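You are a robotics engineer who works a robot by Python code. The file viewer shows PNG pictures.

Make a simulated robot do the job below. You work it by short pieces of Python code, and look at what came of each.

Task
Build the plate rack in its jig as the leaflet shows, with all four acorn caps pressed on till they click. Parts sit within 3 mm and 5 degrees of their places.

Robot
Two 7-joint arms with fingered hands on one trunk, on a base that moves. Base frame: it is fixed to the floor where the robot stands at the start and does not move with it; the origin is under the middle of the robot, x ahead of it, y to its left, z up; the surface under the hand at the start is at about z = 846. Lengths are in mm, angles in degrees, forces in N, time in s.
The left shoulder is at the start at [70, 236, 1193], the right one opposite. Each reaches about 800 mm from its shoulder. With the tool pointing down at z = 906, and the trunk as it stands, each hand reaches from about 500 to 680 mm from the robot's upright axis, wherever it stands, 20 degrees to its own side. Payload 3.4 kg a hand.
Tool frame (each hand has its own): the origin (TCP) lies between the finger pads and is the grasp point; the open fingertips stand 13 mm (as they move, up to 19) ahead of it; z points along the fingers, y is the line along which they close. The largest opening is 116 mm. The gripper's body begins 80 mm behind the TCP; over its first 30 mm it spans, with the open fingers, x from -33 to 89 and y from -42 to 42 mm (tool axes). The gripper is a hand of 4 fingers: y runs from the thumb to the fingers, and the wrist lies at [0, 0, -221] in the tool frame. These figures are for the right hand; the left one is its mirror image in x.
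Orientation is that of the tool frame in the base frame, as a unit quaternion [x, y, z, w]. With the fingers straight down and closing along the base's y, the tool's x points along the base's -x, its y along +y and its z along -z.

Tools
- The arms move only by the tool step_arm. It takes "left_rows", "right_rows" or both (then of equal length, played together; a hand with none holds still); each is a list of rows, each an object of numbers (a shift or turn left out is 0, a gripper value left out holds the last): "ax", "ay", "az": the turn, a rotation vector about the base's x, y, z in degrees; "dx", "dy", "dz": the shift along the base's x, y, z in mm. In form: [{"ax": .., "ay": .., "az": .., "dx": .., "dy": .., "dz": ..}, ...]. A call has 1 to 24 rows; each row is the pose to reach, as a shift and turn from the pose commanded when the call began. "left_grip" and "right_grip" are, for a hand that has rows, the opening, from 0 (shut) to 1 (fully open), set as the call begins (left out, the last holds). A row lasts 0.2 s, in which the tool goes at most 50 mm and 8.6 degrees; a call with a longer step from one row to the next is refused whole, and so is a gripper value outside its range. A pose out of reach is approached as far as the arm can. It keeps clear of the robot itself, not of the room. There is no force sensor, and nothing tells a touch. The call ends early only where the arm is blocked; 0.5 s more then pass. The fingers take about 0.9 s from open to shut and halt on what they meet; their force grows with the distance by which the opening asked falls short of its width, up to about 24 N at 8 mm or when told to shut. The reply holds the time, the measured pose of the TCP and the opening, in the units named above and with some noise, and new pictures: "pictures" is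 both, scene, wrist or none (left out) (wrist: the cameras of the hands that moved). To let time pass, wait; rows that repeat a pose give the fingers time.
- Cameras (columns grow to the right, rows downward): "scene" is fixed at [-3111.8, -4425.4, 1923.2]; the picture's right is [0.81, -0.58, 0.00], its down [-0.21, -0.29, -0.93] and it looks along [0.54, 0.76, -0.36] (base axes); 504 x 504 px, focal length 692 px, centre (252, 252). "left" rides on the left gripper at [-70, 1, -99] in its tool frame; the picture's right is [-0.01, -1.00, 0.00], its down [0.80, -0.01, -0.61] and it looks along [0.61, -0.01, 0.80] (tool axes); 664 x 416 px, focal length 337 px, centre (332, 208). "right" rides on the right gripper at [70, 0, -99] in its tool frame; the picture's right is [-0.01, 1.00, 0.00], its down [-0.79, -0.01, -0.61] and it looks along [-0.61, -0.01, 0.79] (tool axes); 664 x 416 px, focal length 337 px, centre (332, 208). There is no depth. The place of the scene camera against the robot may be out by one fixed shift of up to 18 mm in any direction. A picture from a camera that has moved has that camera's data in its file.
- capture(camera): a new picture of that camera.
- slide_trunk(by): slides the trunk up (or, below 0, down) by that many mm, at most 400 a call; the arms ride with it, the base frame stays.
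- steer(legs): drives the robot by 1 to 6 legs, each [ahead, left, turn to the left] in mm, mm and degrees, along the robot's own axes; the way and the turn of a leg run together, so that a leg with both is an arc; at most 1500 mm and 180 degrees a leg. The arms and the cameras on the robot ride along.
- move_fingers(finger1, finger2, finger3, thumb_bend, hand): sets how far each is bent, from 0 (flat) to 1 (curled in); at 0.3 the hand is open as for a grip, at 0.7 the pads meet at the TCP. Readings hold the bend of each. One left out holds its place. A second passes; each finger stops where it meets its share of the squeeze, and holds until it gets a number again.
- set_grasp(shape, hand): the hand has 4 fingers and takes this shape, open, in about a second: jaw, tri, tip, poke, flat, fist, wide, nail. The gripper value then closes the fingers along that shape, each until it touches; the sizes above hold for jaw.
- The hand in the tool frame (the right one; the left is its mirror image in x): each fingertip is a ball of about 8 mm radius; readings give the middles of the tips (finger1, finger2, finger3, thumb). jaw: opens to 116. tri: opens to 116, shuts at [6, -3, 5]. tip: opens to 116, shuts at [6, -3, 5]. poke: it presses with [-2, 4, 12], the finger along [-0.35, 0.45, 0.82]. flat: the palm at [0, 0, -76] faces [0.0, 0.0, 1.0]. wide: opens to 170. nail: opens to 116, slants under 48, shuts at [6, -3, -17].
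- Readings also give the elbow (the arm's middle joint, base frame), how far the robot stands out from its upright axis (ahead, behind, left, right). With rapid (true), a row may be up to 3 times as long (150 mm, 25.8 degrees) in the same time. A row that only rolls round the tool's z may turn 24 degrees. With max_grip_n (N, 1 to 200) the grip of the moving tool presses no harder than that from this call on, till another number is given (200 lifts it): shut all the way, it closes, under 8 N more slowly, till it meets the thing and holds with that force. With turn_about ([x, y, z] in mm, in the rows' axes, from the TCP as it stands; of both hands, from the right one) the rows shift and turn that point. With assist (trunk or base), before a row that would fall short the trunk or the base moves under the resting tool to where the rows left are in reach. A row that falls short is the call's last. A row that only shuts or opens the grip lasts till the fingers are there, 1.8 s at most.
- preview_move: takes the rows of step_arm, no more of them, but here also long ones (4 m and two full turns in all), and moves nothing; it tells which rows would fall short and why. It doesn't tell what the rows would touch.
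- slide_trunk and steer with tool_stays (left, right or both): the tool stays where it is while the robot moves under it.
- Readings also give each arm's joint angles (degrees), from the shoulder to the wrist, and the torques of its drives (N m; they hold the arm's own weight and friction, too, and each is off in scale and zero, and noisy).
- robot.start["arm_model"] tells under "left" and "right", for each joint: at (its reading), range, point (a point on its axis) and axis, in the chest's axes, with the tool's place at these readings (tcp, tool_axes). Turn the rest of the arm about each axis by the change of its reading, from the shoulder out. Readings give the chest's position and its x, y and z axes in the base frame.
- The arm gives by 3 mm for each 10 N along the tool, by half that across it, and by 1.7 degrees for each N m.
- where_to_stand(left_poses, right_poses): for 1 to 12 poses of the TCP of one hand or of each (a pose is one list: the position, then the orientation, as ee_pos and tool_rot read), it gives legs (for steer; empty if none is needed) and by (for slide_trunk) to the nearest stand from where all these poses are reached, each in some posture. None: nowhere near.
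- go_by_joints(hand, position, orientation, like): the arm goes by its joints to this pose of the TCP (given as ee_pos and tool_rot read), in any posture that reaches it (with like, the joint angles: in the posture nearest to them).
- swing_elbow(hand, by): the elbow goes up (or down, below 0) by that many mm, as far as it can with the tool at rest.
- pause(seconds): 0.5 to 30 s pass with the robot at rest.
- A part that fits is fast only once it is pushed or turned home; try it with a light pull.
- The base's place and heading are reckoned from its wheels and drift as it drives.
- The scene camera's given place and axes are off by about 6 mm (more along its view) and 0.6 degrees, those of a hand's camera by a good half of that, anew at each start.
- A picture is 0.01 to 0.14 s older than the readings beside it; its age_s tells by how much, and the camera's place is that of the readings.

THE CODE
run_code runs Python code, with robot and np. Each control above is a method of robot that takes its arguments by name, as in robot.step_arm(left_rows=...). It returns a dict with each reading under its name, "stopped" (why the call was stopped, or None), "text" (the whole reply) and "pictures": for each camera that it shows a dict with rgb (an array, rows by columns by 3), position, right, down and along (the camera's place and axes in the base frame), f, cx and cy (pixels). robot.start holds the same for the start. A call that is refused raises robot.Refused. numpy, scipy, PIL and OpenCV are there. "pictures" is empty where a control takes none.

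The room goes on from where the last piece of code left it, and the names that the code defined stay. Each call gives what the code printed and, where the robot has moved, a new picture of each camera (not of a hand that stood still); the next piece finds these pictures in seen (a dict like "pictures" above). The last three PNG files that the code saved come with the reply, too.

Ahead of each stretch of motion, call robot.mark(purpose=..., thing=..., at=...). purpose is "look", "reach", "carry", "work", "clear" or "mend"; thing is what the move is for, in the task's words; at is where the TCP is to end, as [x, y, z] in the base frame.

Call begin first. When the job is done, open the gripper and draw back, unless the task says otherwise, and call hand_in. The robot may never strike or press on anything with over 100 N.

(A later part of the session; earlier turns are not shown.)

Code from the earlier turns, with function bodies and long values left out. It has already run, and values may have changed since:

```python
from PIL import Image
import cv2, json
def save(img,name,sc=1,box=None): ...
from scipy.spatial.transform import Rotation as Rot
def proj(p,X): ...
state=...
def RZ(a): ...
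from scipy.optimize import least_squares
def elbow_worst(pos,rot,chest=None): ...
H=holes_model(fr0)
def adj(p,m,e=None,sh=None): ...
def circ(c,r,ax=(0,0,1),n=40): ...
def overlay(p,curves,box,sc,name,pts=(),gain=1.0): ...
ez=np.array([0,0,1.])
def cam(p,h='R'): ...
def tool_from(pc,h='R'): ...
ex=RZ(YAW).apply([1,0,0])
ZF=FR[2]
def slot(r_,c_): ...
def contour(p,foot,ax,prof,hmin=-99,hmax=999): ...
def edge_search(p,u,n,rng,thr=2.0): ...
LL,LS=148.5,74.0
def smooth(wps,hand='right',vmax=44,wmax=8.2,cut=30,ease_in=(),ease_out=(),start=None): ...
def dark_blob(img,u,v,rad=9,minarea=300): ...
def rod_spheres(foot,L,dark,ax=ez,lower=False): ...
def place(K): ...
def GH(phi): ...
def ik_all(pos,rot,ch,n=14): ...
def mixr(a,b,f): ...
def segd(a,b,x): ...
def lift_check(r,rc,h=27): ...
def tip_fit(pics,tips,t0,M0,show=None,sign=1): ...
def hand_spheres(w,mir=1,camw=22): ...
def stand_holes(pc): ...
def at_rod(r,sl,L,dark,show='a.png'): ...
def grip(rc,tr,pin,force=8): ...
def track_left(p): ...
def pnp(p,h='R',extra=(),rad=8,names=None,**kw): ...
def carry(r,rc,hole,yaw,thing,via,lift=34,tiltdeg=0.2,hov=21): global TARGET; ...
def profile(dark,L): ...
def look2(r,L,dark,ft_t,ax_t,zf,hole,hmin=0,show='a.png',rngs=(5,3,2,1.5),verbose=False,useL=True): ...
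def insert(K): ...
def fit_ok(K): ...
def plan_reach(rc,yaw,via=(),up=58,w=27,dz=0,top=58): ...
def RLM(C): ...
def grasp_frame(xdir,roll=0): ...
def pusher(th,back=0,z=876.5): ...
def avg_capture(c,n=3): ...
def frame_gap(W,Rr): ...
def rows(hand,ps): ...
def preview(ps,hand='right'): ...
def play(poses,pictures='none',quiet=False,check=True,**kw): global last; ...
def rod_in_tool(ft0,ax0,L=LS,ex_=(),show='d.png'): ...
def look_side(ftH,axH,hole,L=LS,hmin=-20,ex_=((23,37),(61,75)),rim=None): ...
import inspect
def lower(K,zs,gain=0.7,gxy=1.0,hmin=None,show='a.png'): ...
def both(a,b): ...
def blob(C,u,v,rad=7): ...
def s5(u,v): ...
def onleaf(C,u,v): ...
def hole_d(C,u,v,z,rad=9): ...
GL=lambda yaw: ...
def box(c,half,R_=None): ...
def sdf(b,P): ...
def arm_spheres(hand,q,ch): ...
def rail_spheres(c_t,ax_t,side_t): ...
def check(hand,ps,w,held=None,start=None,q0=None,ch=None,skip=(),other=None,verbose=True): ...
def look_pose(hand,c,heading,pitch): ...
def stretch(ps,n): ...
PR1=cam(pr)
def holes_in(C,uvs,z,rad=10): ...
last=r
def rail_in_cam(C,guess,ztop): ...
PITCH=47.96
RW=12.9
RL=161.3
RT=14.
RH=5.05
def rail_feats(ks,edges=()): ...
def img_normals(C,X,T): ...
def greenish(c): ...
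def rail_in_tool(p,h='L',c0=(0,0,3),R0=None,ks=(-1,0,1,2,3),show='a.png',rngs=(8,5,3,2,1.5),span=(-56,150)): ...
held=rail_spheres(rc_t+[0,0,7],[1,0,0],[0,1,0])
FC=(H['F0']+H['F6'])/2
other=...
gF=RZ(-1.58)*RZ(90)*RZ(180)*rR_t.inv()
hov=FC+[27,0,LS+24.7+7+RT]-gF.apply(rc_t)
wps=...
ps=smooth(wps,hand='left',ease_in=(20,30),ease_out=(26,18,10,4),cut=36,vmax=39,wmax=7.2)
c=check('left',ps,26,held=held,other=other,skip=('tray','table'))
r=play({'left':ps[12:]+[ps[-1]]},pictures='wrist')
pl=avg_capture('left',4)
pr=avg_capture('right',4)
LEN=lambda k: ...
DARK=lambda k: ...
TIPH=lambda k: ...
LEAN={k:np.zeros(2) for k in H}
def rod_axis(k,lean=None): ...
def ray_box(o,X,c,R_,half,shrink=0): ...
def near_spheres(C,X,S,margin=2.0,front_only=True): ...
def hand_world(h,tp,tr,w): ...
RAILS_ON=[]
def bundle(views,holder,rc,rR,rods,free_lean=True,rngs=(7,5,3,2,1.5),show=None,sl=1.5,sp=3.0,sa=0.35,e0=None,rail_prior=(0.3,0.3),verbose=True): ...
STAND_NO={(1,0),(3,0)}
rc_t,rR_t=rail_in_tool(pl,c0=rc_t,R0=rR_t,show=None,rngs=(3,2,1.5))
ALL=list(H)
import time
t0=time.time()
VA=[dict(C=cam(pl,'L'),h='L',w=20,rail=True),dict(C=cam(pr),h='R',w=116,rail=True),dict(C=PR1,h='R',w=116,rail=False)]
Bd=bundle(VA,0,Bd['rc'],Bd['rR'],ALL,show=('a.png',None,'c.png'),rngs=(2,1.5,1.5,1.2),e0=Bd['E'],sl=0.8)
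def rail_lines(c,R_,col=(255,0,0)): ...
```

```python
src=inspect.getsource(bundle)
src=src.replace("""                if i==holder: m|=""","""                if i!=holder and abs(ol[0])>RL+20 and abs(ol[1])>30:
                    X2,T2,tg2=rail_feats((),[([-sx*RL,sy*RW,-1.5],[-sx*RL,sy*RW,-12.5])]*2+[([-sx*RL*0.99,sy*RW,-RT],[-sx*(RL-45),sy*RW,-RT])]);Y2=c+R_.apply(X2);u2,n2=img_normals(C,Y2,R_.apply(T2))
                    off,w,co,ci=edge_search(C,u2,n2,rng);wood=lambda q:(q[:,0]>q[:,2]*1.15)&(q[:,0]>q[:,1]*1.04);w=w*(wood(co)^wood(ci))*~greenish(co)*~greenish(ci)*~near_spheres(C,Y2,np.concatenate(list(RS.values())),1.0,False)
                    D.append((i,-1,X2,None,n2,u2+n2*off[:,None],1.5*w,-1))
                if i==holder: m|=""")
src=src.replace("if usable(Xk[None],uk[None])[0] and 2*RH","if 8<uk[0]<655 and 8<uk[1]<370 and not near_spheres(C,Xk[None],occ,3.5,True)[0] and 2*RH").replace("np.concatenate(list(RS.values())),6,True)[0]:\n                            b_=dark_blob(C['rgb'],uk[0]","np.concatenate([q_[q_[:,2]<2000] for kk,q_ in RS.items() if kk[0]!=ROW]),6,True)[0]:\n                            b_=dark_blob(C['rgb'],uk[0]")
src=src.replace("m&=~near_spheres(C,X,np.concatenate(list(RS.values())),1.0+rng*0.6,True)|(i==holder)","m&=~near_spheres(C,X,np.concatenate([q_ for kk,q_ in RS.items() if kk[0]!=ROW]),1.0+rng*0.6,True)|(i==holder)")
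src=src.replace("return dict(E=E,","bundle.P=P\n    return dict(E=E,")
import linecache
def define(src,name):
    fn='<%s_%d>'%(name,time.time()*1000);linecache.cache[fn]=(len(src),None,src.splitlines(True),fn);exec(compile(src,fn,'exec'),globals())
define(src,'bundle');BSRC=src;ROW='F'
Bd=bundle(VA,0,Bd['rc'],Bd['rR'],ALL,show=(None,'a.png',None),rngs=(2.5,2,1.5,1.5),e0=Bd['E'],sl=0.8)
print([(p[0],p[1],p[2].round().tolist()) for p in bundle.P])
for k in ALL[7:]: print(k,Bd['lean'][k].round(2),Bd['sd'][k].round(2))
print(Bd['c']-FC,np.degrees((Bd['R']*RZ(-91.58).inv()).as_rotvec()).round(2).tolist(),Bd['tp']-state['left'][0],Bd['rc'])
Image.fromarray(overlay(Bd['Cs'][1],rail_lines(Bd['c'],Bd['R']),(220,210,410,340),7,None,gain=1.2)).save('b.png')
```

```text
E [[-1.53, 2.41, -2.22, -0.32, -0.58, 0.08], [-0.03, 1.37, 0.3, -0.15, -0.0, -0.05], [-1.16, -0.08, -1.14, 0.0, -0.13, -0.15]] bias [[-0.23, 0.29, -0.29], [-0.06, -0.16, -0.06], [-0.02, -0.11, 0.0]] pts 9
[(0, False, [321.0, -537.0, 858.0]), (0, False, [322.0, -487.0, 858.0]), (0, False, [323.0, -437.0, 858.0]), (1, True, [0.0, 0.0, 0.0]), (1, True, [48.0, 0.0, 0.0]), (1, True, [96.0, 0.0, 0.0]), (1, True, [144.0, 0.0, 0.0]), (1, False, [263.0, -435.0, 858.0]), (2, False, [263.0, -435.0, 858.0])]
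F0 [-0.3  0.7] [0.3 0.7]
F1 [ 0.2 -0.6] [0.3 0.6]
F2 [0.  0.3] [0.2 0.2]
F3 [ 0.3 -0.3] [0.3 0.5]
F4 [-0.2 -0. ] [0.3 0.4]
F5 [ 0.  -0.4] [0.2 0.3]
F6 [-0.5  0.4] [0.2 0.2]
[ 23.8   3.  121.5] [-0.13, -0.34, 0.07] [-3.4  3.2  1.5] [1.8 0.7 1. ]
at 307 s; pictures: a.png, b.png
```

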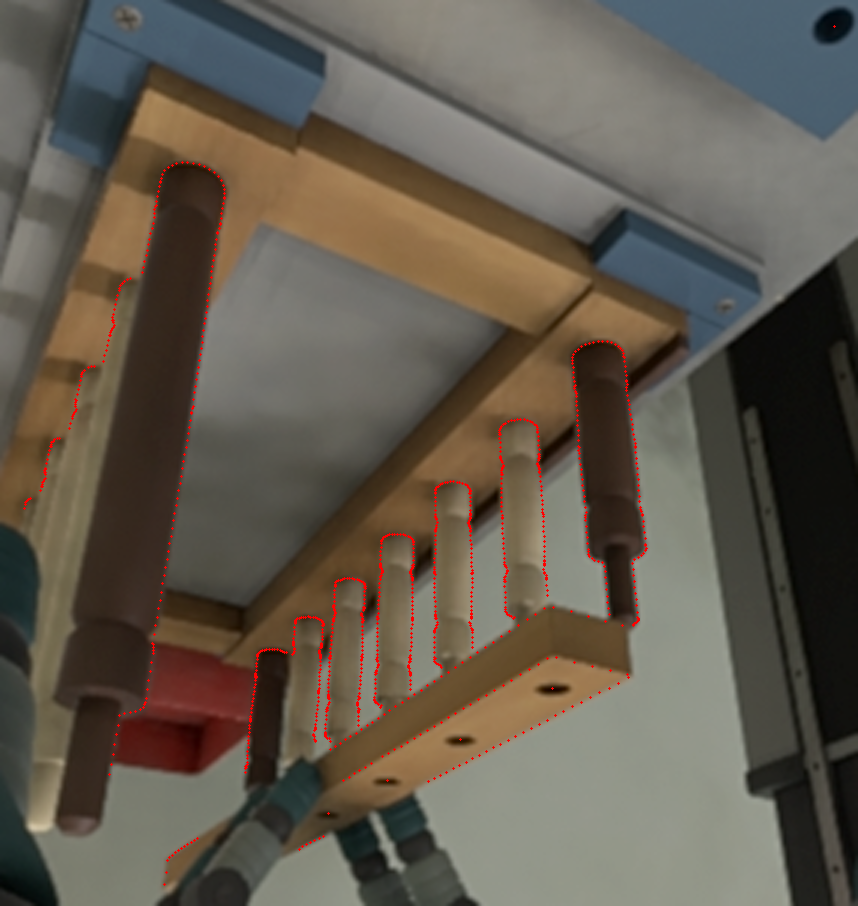

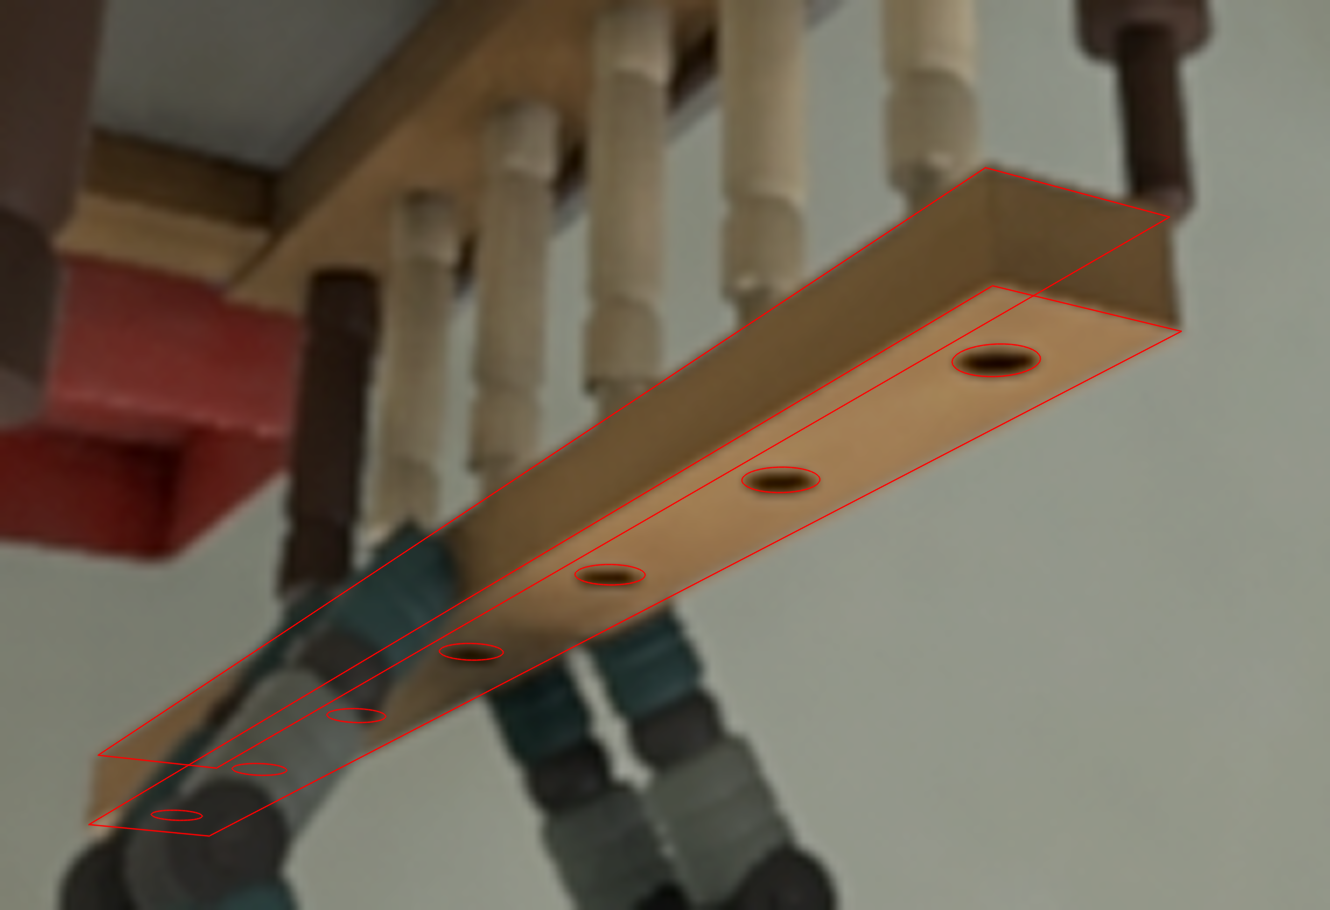

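```python
for k in ALL: LEAN[k]=Bd['lean'][k].copy()
def rail_err(Bd,row):
    c,R_=Bd['c'],Bd['R'];out=[]
    for i in range(7):
        k='%s%d'%(row,i);hc=c+R_.apply([(i-3)*PITCH*SGN,0,-RT]);tip=H[k]+np.r_[Bd['lean'][k],TIPH(k)];out.append(hc-tip)
    return np.array(out)
SGN=1
def rail_goal(Bd,row,hand,under,gain=1.0,grot=1.0,wts=(2,1,1,1,1,1,2)):
    """commanded pose that puts the rail's underside at this height over the shoulders, holes over the tips"""
    e=rail_err(Bd,row);s=np.arange(-3,4)*PITCH;w=np.array(wts,float);dxy=-(e[:,:2]*w[:,None]).sum(0)/w.sum();yaw=-(w*s*(e@ex)).sum()/(w*s*s).sum()
    dR=Rot.from_rotvec([0,0,yaw*grot])*Rot.from_rotvec(np.cross(Bd['R'].apply([0,0,1]),ez)*grot*np.array([1,0.5,1]))
    dz=ZF+LEN(row+'0')+under+RT-Bd['c'][2];p0,g0=state[hand]
    return p0+np.r_[dxy*gain,dz]+dR.apply(Bd['tp']-Bd['c'])-(Bd['tp']-Bd['c']),dR*g0
def rail_look(Bd,row,holder='left',show=(None,'a.png'),rngs=(4,2.5,2,1.5),sl=0.25,w=20,wo=116,rp=(0.6,0.4)):
    oth='right' if holder=='left' else 'left';hh,oh=holder[0].upper(),oth[0].upper()
    pl=avg_capture(holder,4);pr=avg_capture(oth,4)
    rc,rR=rail_in_tool(pl,hh,c0=Bd['rc'],R0=Bd['rR'],show=None,rngs=(4,2.5,1.5))
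    B2=bundle([dict(C=cam(pl,hh),h=hh,w=w,rail=True),dict(C=cam(pr,oh),h=oh,w=wo,rail=True)],0,rc,rR,ALL,show=show,rngs=rngs,e0=Bd['E'][:2],sl=sl,rail_prior=rp)
    print('hole-tip',rail_err(B2,row).round(1).tolist(),'under',round(B2['c'][2]-RT-ZF-LEN(row+'0'),1),'rot',np.degrees((B2['R']*RZ(-91.58*SGN if SGN>0 else 88.42).inv()).as_rotvec()).round(2).tolist(),'tcp err',B2['tp']-state[holder][0])
    return B2
p1,g1=rail_goal(Bd,'F','left',24.7+3.2);p0,g0=state['left'];print(p1-p0,np.degrees((g1*g0.inv()).as_rotvec()))
r=play({'left':[(p0+(p1-p0)*[f,f,f*f],g1) for f in (0.35,0.75,0.95,1,1)]},pictures='wrist')
Bd=rail_look(Bd,'F',show=('a.png','b.png'))
```

```text
[-24.   -2.9  -5.6] [ 0.1  0.2 -0.1]
left pos [ 251.9 -168.5  984.7] err [-2.2  2.8  3.3] roterr [-0.13, -0.04, -0.07] w 24.1 J [99.0, 13.7, -93.0, 125.0, -83.1, 84.2, 109.4] stop None
rail in tool [1.85, 0.67, 1.23] rot [0.56, -0.1, 0.39] bias [-0.16, -0.02]
E [[-0.85, -0.46, -0.6, -0.15, -0.21, 0.1], [0.45, 0.97, 0.66, -0.09, 0.04, -0.03]] bias [[-0.22, -0.0, -0.27], [-0.2, -0.3, -0.09]] pts 7
hole-tip [[-0.1, -1.7, 4.2], [-0.4, -0.4, 14.4], [-0.1, -1.3, 14.4], [-0.3, -0.8, 14.4], [0.2, -1.1, 14.4], [0.2, -0.8, 14.5], [0.8, -1.5, 4.3]] under 28.9 rot [-0.03, -0.52, 0.15] tcp err [-3.4  2.2  2.9]
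at 308 s; pictures: scene, left, a.png, b.png
```

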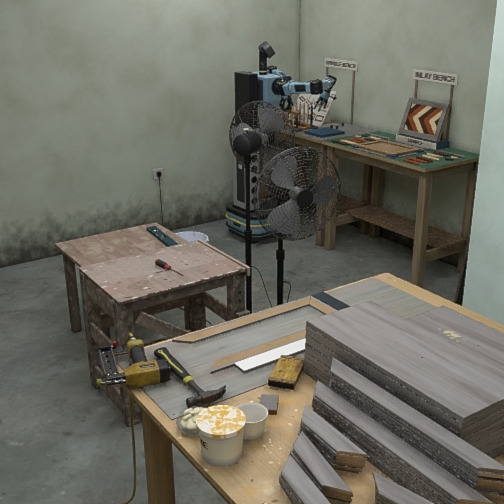

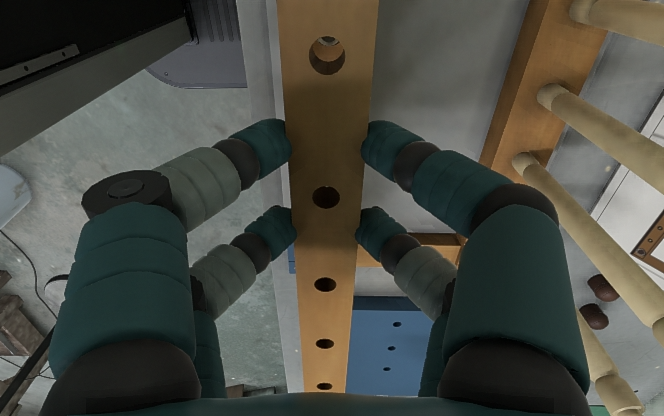

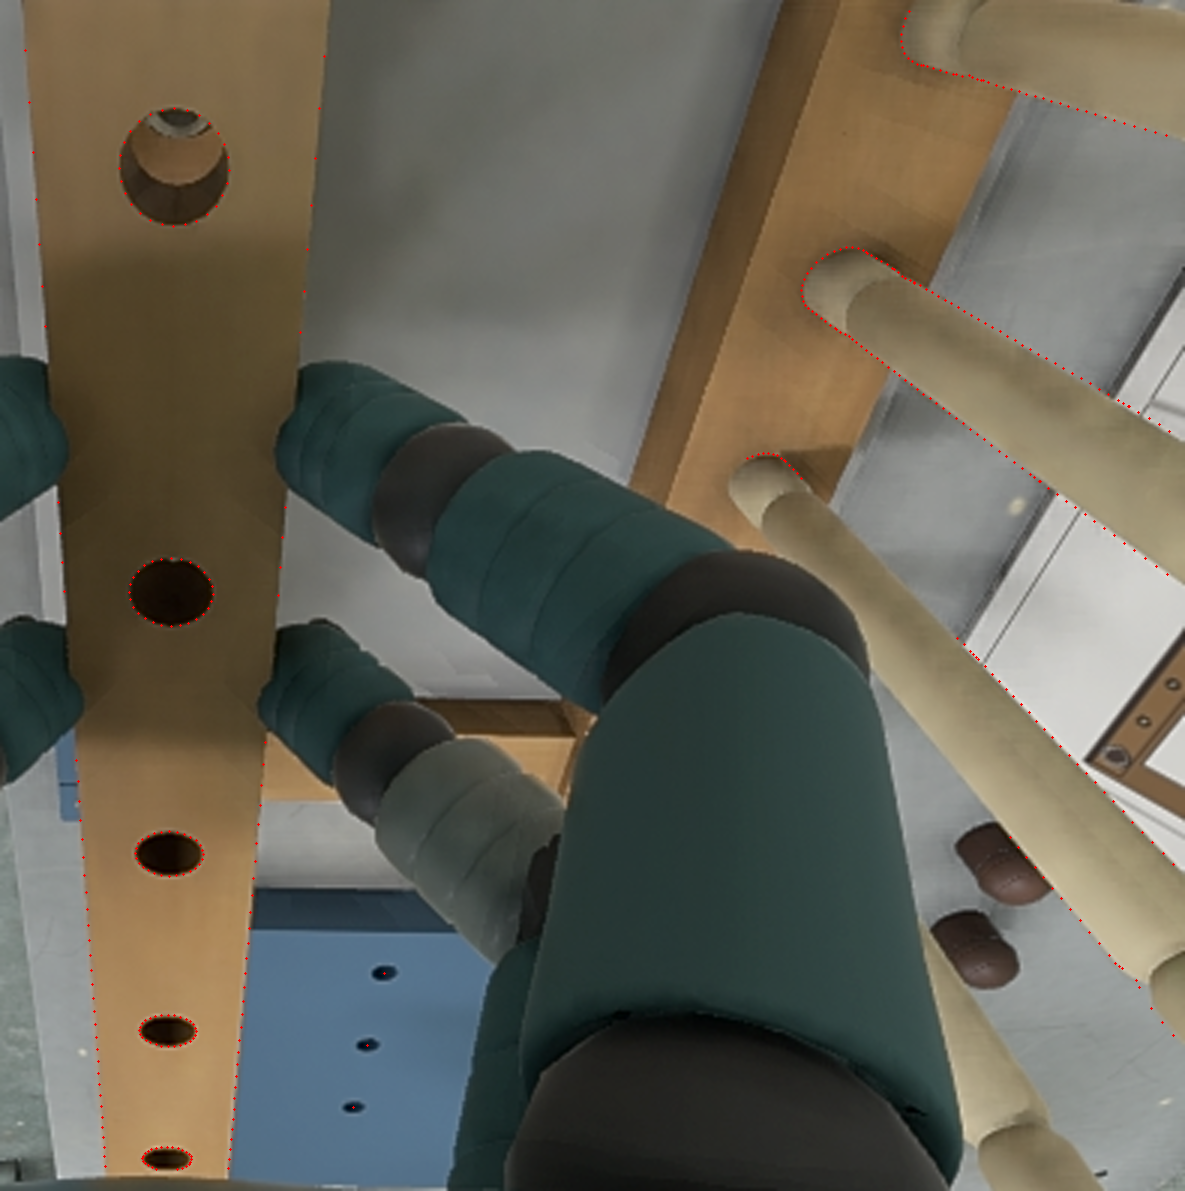

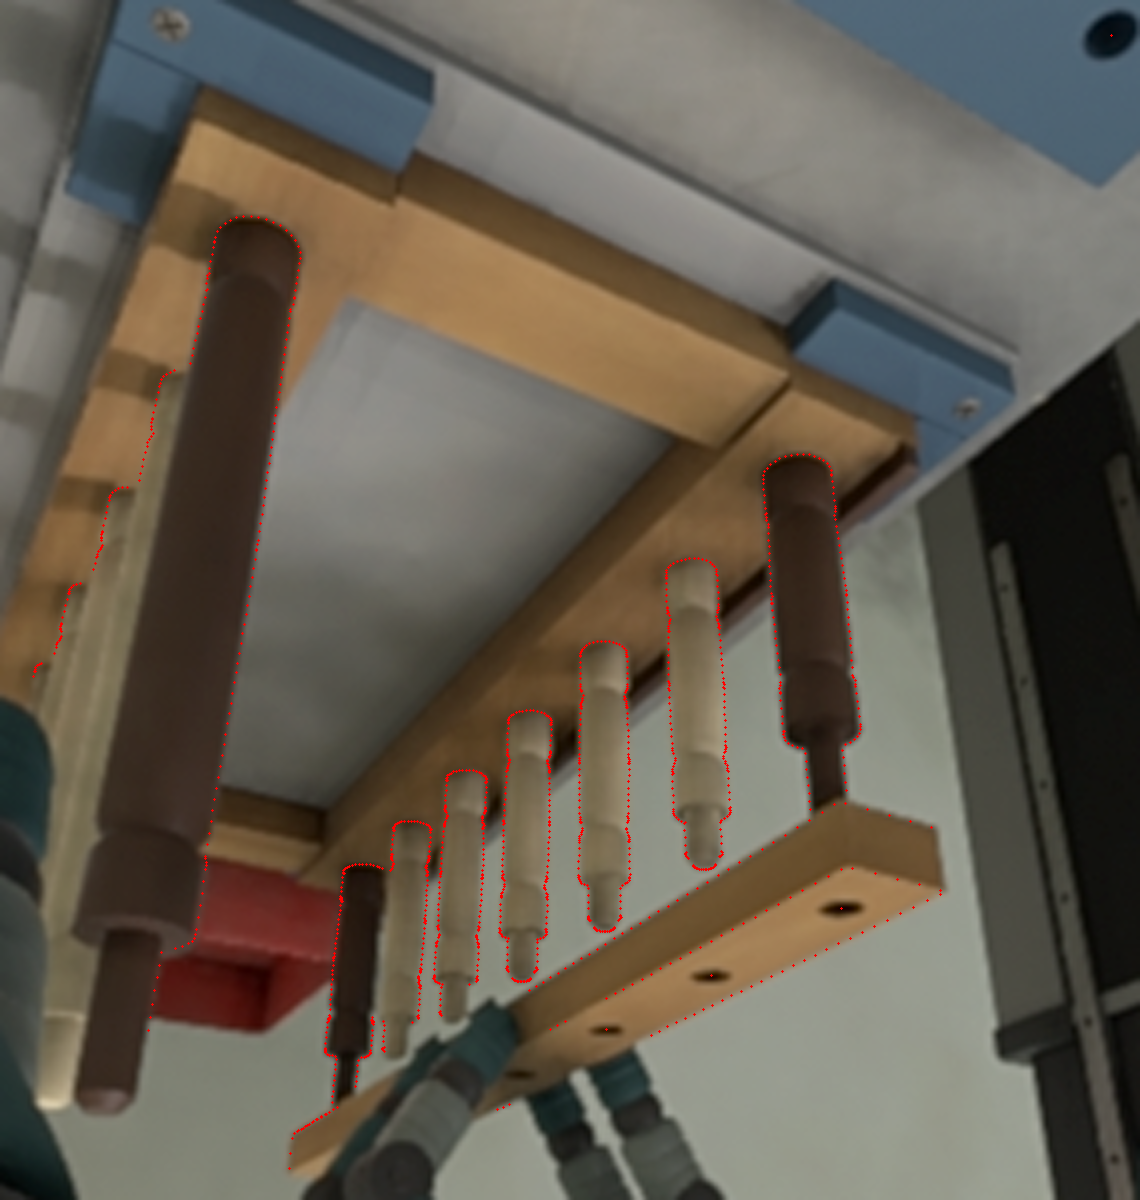

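```python
def peek(Bd,k,name,view=0):
    C=Bd['Cs'][view];ax=rod_axis(k,Bd['lean'][k]);L=LEN(k)
    lines=[(circ(H[k]+ax*h,r_,ax),col) for h,r_,col in [(L,7.1,(0,255,0)),(L+11.5,4.5,(255,0,0)),(L+14.5,2.7,(0,0,255))]]
    u=proj(C,H[k]+ax*(L+14.5));x0,y0=int(u[0])-30,max(0,int(u[1])-15)
    a=overlay(C,lines,(x0,y0,x0+60,y0+60),10,None,gain=1.3);b=overlay(C,[],(x0,y0,x0+60,y0+60),10,None,gain=1.3);Image.fromarray(np.concatenate([a,b],1)).save(name)
peek(Bd,'F2','c.png')
p1,g1=rail_goal(Bd,'F','left',24.7-4,gain=0.9);p0,g0=state['left'];print(p1-p0,np.degrees((g1*g0.inv()).as_rotvec()))
```

```text
[-0.1  1.1 -8.2] [ 0.   0.3 -0.2]
at 308 s; pictures: c.png
```

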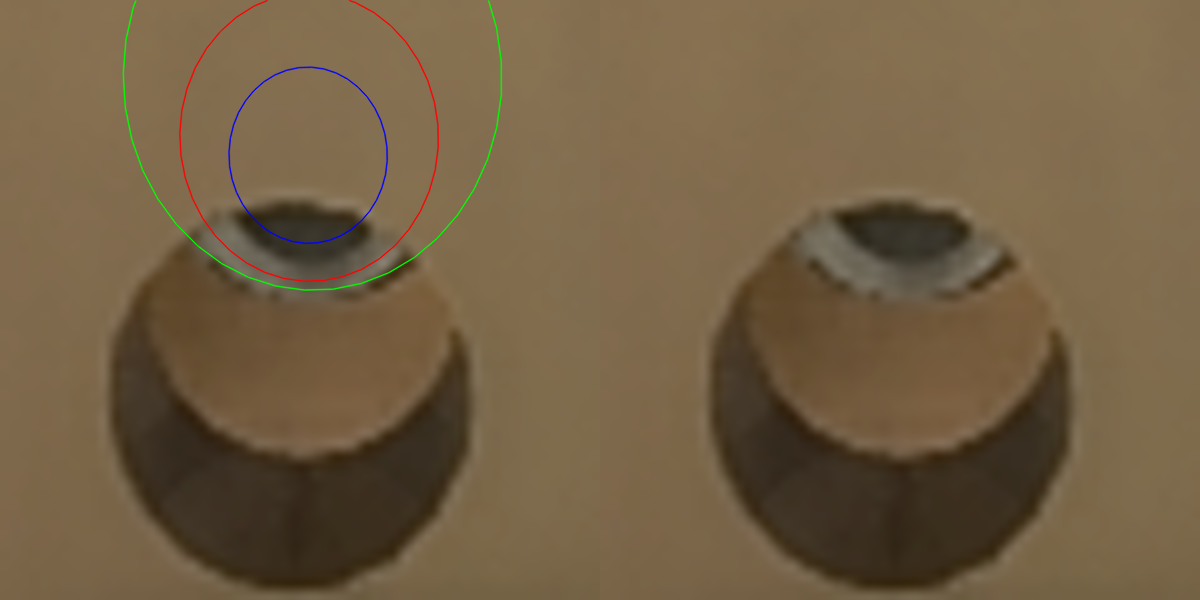

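```python
p1=p1+[0,-0.35,0];tq0=np.array(last['left_joint torques'])
r=play({'left':[(np.r_[p1[:2],p0[2]+dz],g1) for dz in (-1,-3,-5.5,p1[2]-p0[2])]},pictures='wrist');print(np.array(r['left_joint torques'])-tq0,r['left_fingertips'])
Bd=rail_look(Bd,'F',show=(None,'b.png'));peek(Bd,'F2','c.png')
```

```text
left pos [ 251.5 -168.9  977.6] err [-2.5  1.6  4.4] roterr [-0.0, -0.3, -0.22] w 24.1 J [98.3, 13.6, -94.0, 124.9, -84.2, 83.6, 108.8] stop None
[ 0.  -0.9 -0.1 -0.2 -0.  -0.   0. ] [[-18.3, 18.5, 4.3], [19.3, 17.4, 3.6], [19.2, -18.2, 3.8], [-19.1, -17.0, 3.5]]
rail in tool [1.88, 0.67, 1.26] rot [0.94, -0.1, 0.38] bias [-0.16, -0.02]
E [[1.45, 0.27, 0.66, 0.11, 0.04, -0.05], [0.59, 1.3, 0.61, -0.11, 0.03, 0.01]] bias [[-0.23, -0.0, -0.28], [-0.14, -0.23, -0.03]] pts 5
hole-tip [[1.9, -1.5, -2.2], [1.2, -0.2, 7.9], [1.1, -1.1, 7.7], [0.5, -0.5, 7.6], [0.7, -0.8, 7.5], [0.2, -0.3, 7.4], [0.2, -1.2, -2.9]] under 22.1 rot [0.14, -0.18, -0.38] tcp err [-2.4  1.7  4.4]
at 309 s; pictures: scene, left, b.png, c.png
```

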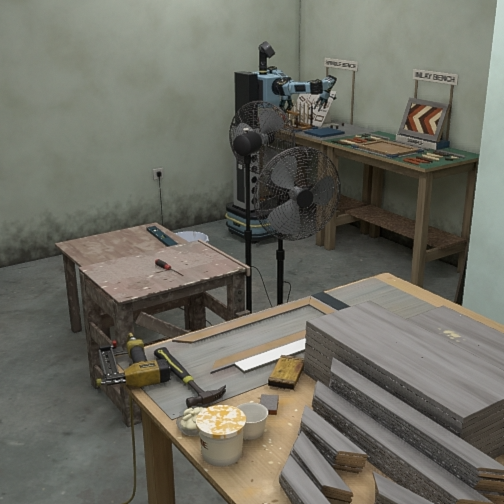

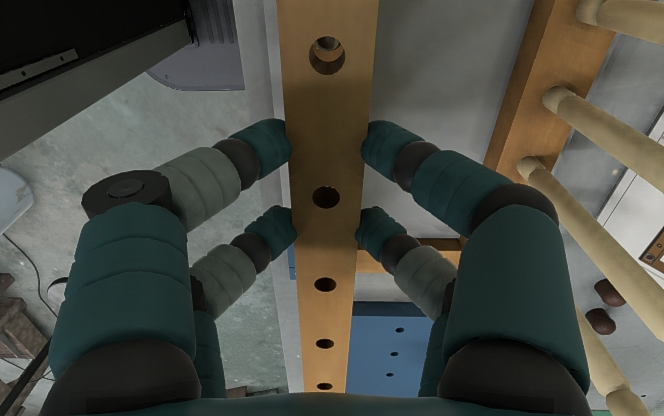

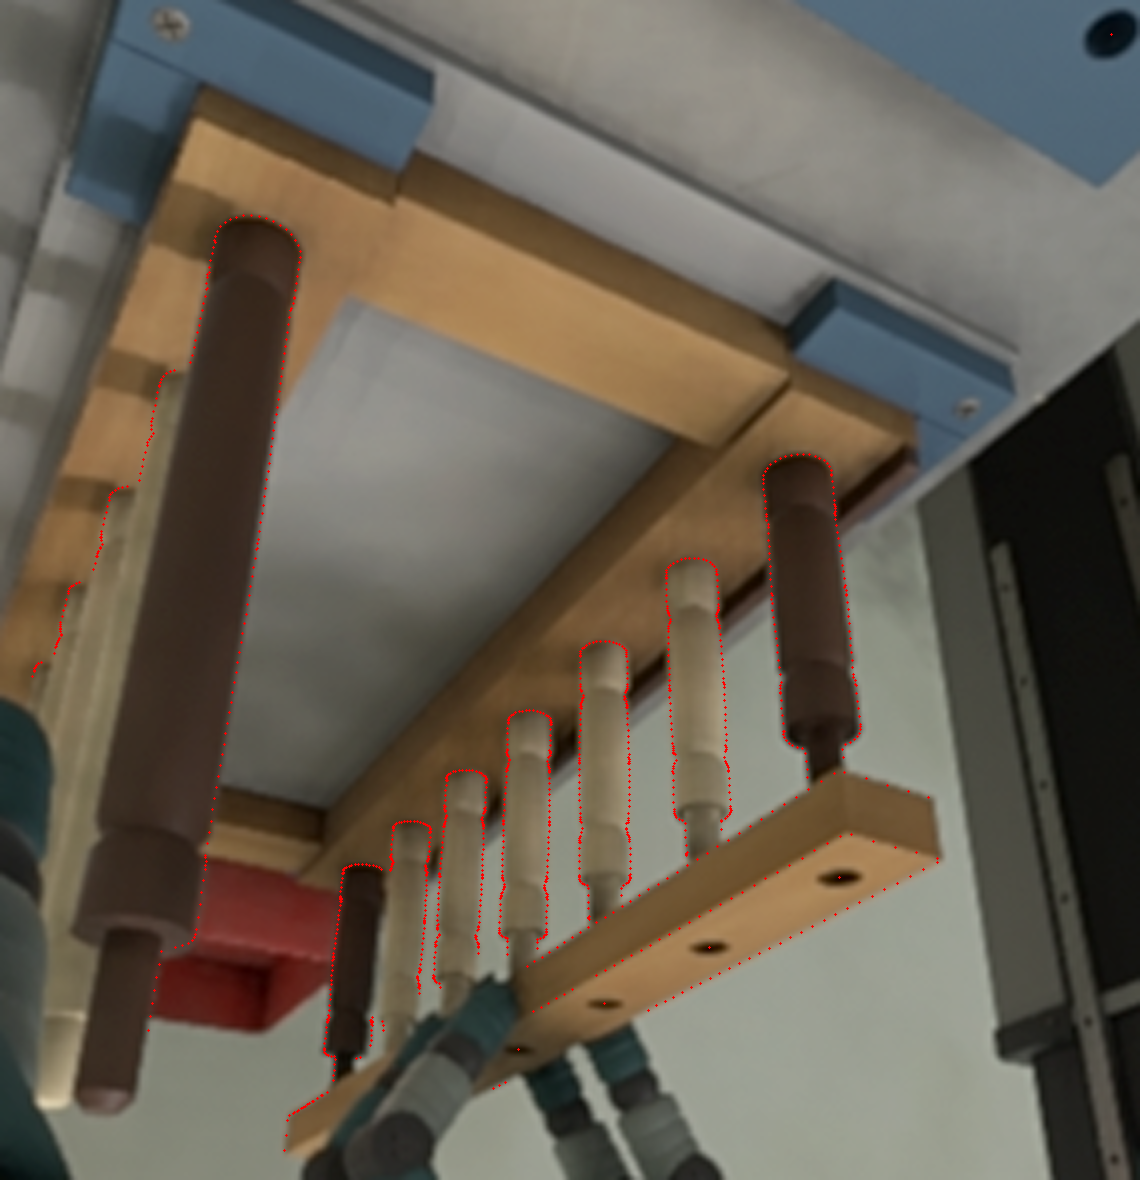

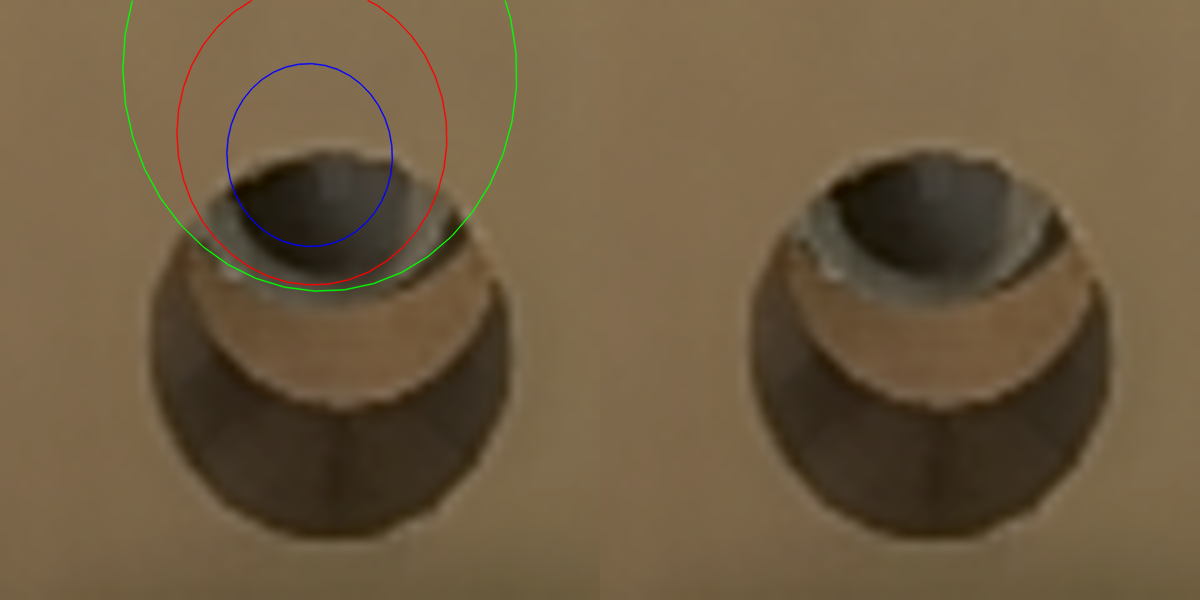

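```python
p1,g1=rail_goal(Bd,'F','left',17,gain=0.55,grot=0.65);p0,g0=state['left'];print(p1-p0,np.degrees((g1*g0.inv()).as_rotvec()));tq0=np.array(last['left_joint torques'])
r=play({'left':[(np.r_[p1[:2],p0[2]+(p1[2]-p0[2])*f],g1) for f in (0.2,0.6,1)]},pictures='wrist');print(np.array(r['left_joint torques'])-tq0,r['left_fingertips'])
Bd=rail_look(Bd,'F',show=(None,'b.png'));peek(Bd,'F2','c.png')
```

```text
[-0.5  0.5 -5.1] [-0.1  0.1  0.2]
left pos [ 250.7 -169.2  972.7] err [-2.8  0.8  4.6] roterr [0.01, -0.28, -0.44] w 23.9 J [97.8, 13.5, -94.8, 125.1, -85.0, 83.1, 109.2] stop None
[-0.  -0.1  0.1 -0.1  0.   0.  -0. ] [[-18.3, 18.5, 4.3], [19.3, 17.4, 3.6], [19.2, -18.2, 3.8], [-19.1, -17.9, 4.3]]
rail in tool [1.88, 0.54, 1.32] rot [0.82, 0.02, 0.53] bias [-0.17, -0.05]
E [[0.45, 0.44, 0.92, 0.03, 0.01, 0.02], [0.53, 1.44, 0.53, -0.12, 0.07, -0.01]] bias [[-0.31, -0.0, -0.29], [-0.07, -0.23, -0.06]] pts 5
hole-tip [[0.9, -1.0, -8.4], [-0.0, 0.2, 1.8], [-0.2, -0.6, 1.8], [-0.9, -0.0, 1.8], [-0.8, -0.3, 1.8], [-1.5, 0.1, 1.8], [-1.2, -0.5, -8.4]] under 16.3 rot [-0.0, -0.1, -0.49] tcp err [-3.4  1.7  3.7]
at 310 s; pictures: scene, left, b.png, c.png
```

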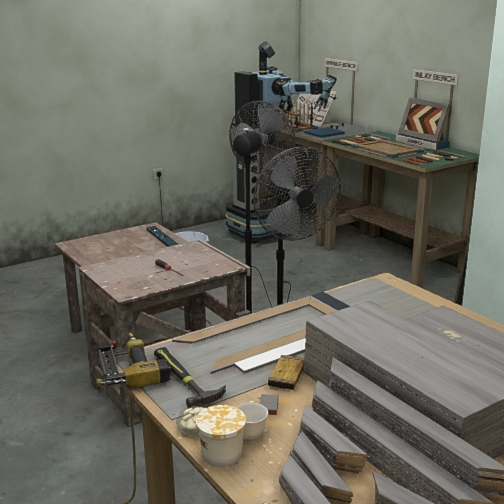

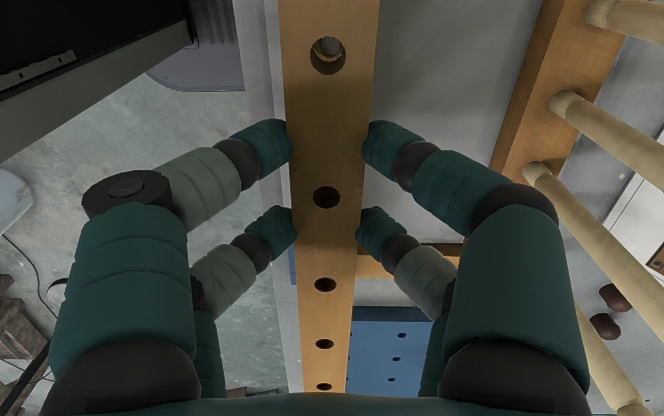

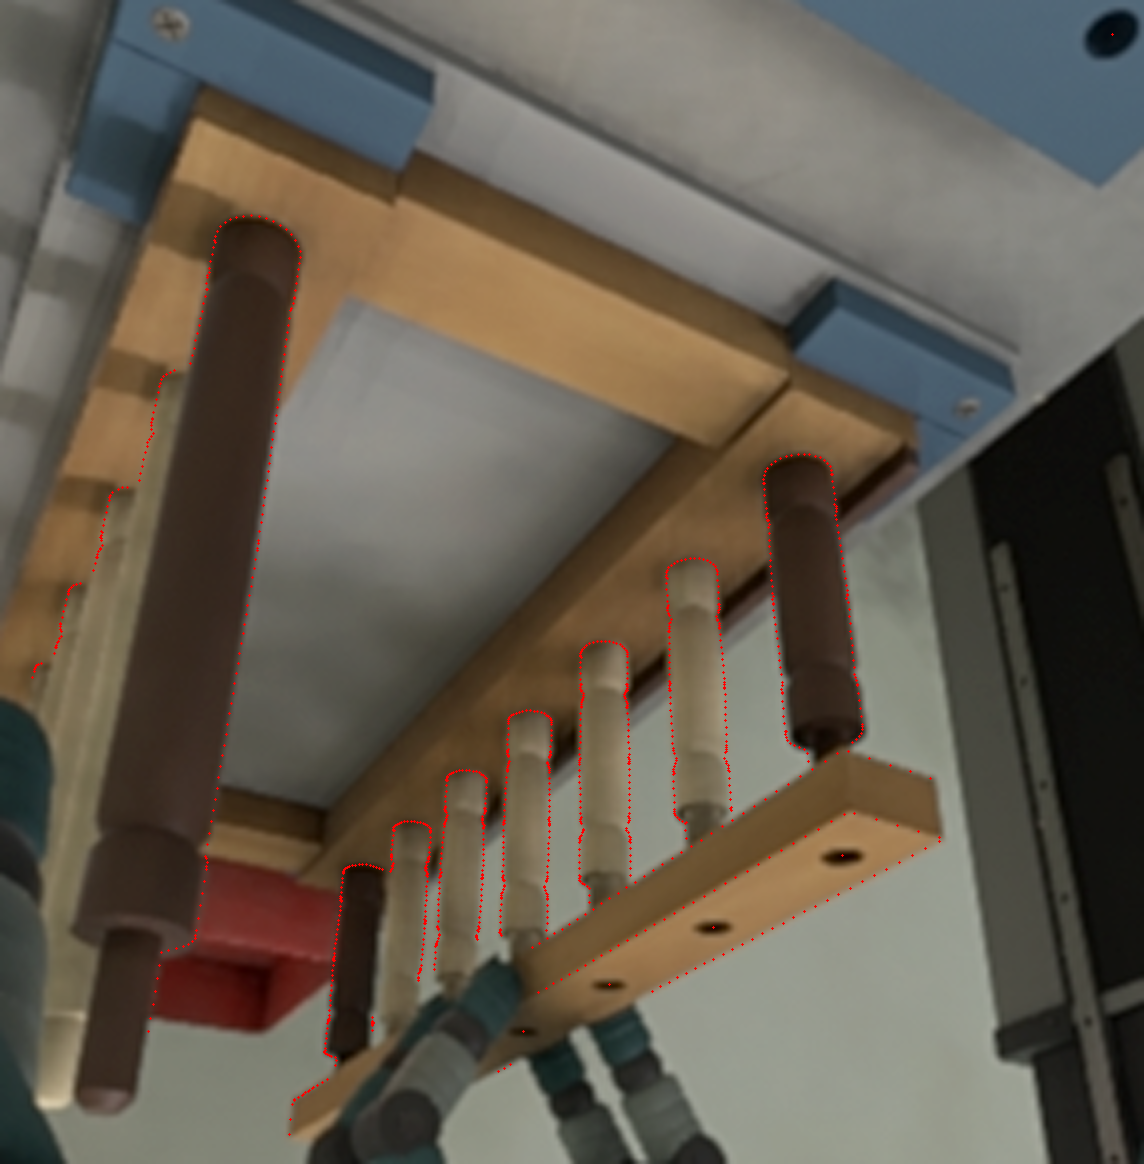

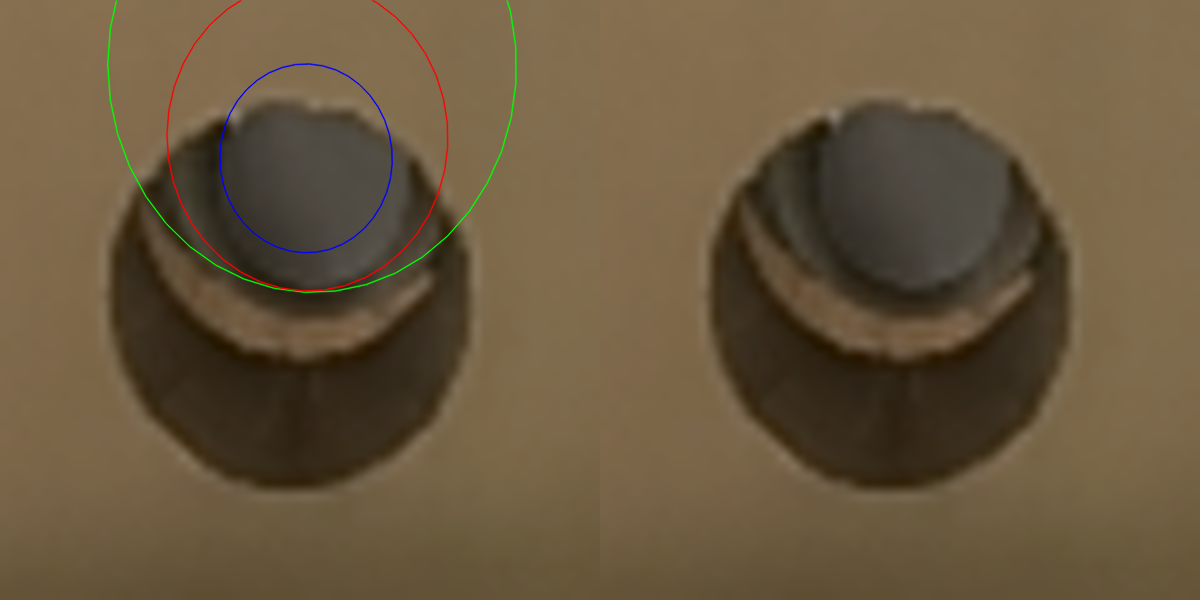

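```python
p0,g0=state['left'];g1=RZ(0.45)*g0;tq0=np.array(last['left_joint torques'])
r=play({'left':[(p0+[0.3,0,dz],g1) for dz in (-0.5,-2.5,-4.5,-6.3)]},pictures='wrist');print(np.array(r['left_joint torques'])-tq0,r['left_fingertips'])
Bd=rail_look(Bd,'F',show=(None,'b.png'));peek(Bd,'F2','c.png')
```

```text
left pos [ 250.7 -169.1  965.4] err [-3.1  0.9  3.6] roterr [0.09, -0.36, -0.4] w 23.9 J [97.3, 13.2, -95.7, 125.0, -86.0, 82.6, 109.9] stop None
[ 0.   0.  -0.2  0.2 -0.  -0.  -0. ] [[-18.3, 18.5, 4.3], [19.3, 17.4, 3.6], [19.2, -18.2, 3.8], [-19.1, -17.9, 4.3]]
rail in tool [1.89, 0.53, 1.35] rot [0.81, 0.04, 0.56] bias [-0.15, -0.05]
E [[1.91, 0.34, -0.85, 0.15, 0.01, 0.02], [0.12, 1.21, -0.32, -0.06, 0.04, -0.08]] bias [[-0.31, -0.07, -0.26], [0.01, -0.01, -0.07]] pts 5
hole-tip [[-0.1, -1.7, -15.1], [-0.7, -0.4, -5.0], [-0.4, -1.3, -5.1], [-0.8, -0.7, -5.1], [-0.2, -1.0, -5.2], [-0.4, -0.5, -5.2], [0.2, -1.5, -15.5]] under 9.4 rot [0.06, -0.22, -0.01] tcp err [-3.6  1.   3.1]
at 311 s; pictures: scene, left, b.png, c.png
```

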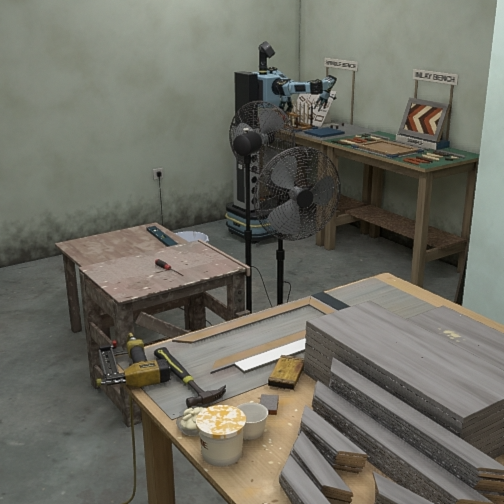

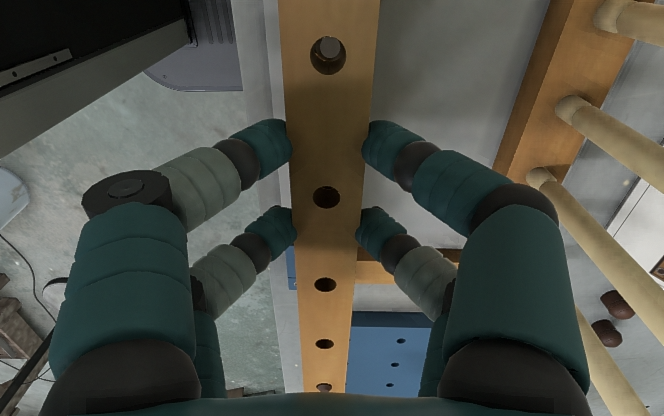

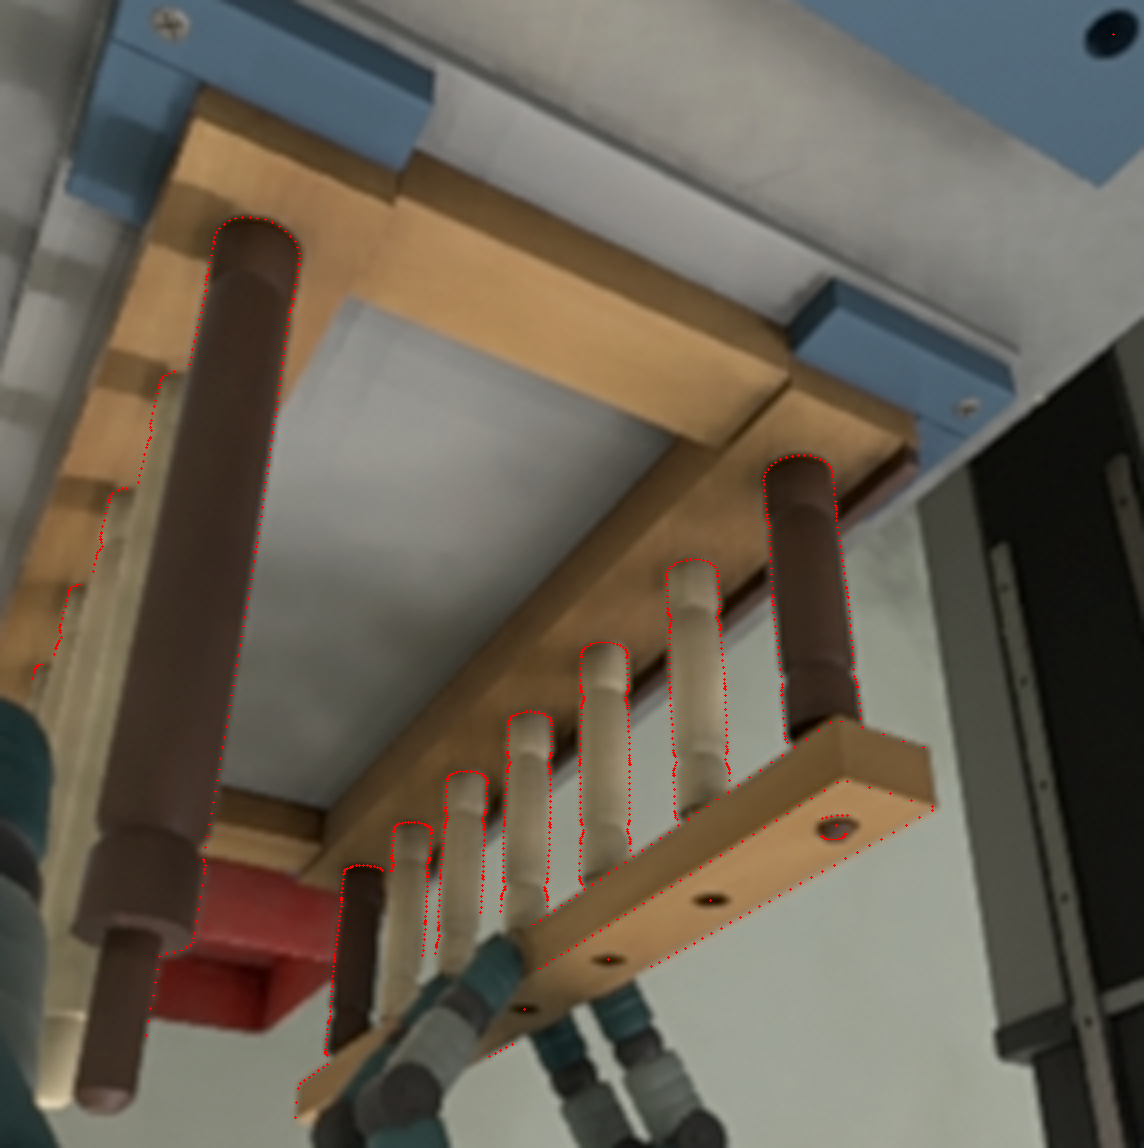

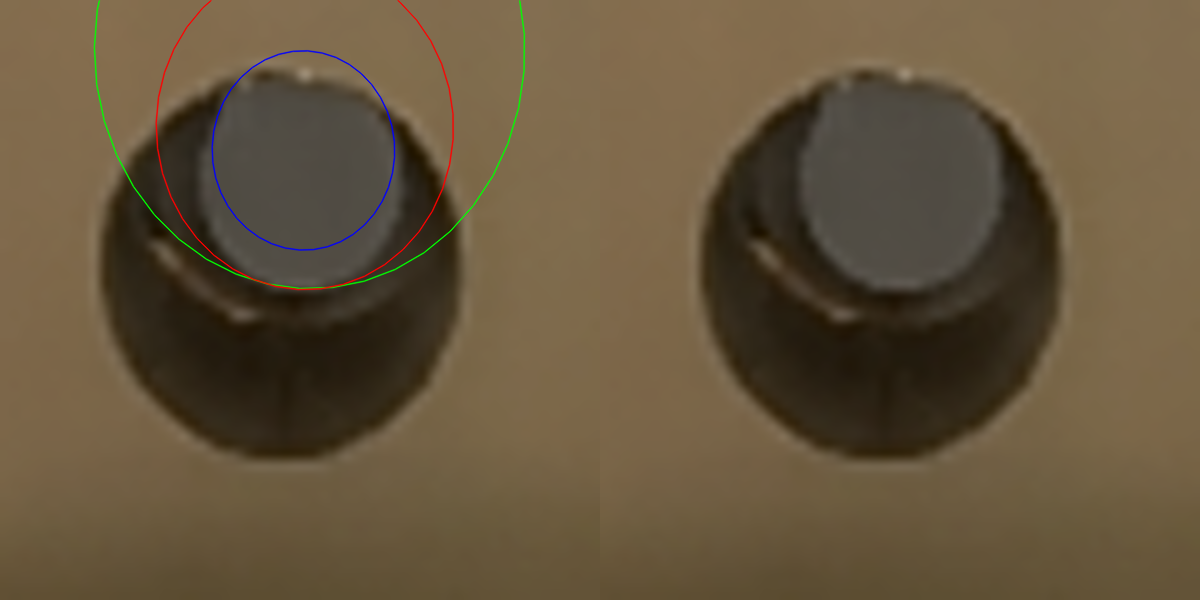

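```python
p0,g0=state['left'];tq0=np.array(last['left_joint torques'])
robot.mark(purpose='work',thing='top rail',at=(p0-[0,0,11]).tolist())
r=play({'left':[(p0+[0.2,0.3,dz],g0) for dz in (-3,-6.5,-9.5,-11.3)]},pictures='wrist');print(np.array(r['left_joint torques'])-tq0,r['left_fingertips'])
Bd=rail_look(Bd,'F',show=(None,'b.png'));save(Bd['Cs'][1]['rgb'],'c.png',7,(245,180,420,320))
```

```text
left pos [ 251.1 -168.4  956.7] err [-2.9  1.3  6.2] roterr [0.01, -0.44, -0.4] w 24.2 J [96.6, 13.5, -97.0, 125.2, -87.6, 81.7, 109.8] stop None
[-1.8  0.6 -3.1  1.1  0.3  0.3  0. ] [[-18.7, 16.1, 4.1], [19.3, 17.4, 3.6], [19.2, -18.2, 3.8], [-19.1, -17.9, 4.3]]
rail in tool [2.05, 0.48, 1.17] rot [1.02, 0.11, 0.53] bias [-0.12, -0.07]
E [[0.44, 0.83, 0.41, 0.07, -0.13, 0.1], [-0.27, -0.65, -0.58, -0.12, -0.09, -0.02]] bias [[-0.28, 0.0, -0.24], [0.06, 0.01, -0.12]] pts 3
hole-tip [[0.1, -0.7, -24.5], [-0.4, 0.6, -14.3], [-0.1, -0.3, -14.2], [-0.4, 0.3, -14.1], [0.2, 0.0, -14.1], [-0.0, 0.4, -14.0], [0.5, -0.6, -24.1]] under 0.4 rot [-0.11, -0.76, 0.03] tcp err [-3.6  1.9  5.1]
at 312 s; pictures: scene, left, b.png, c.png
```

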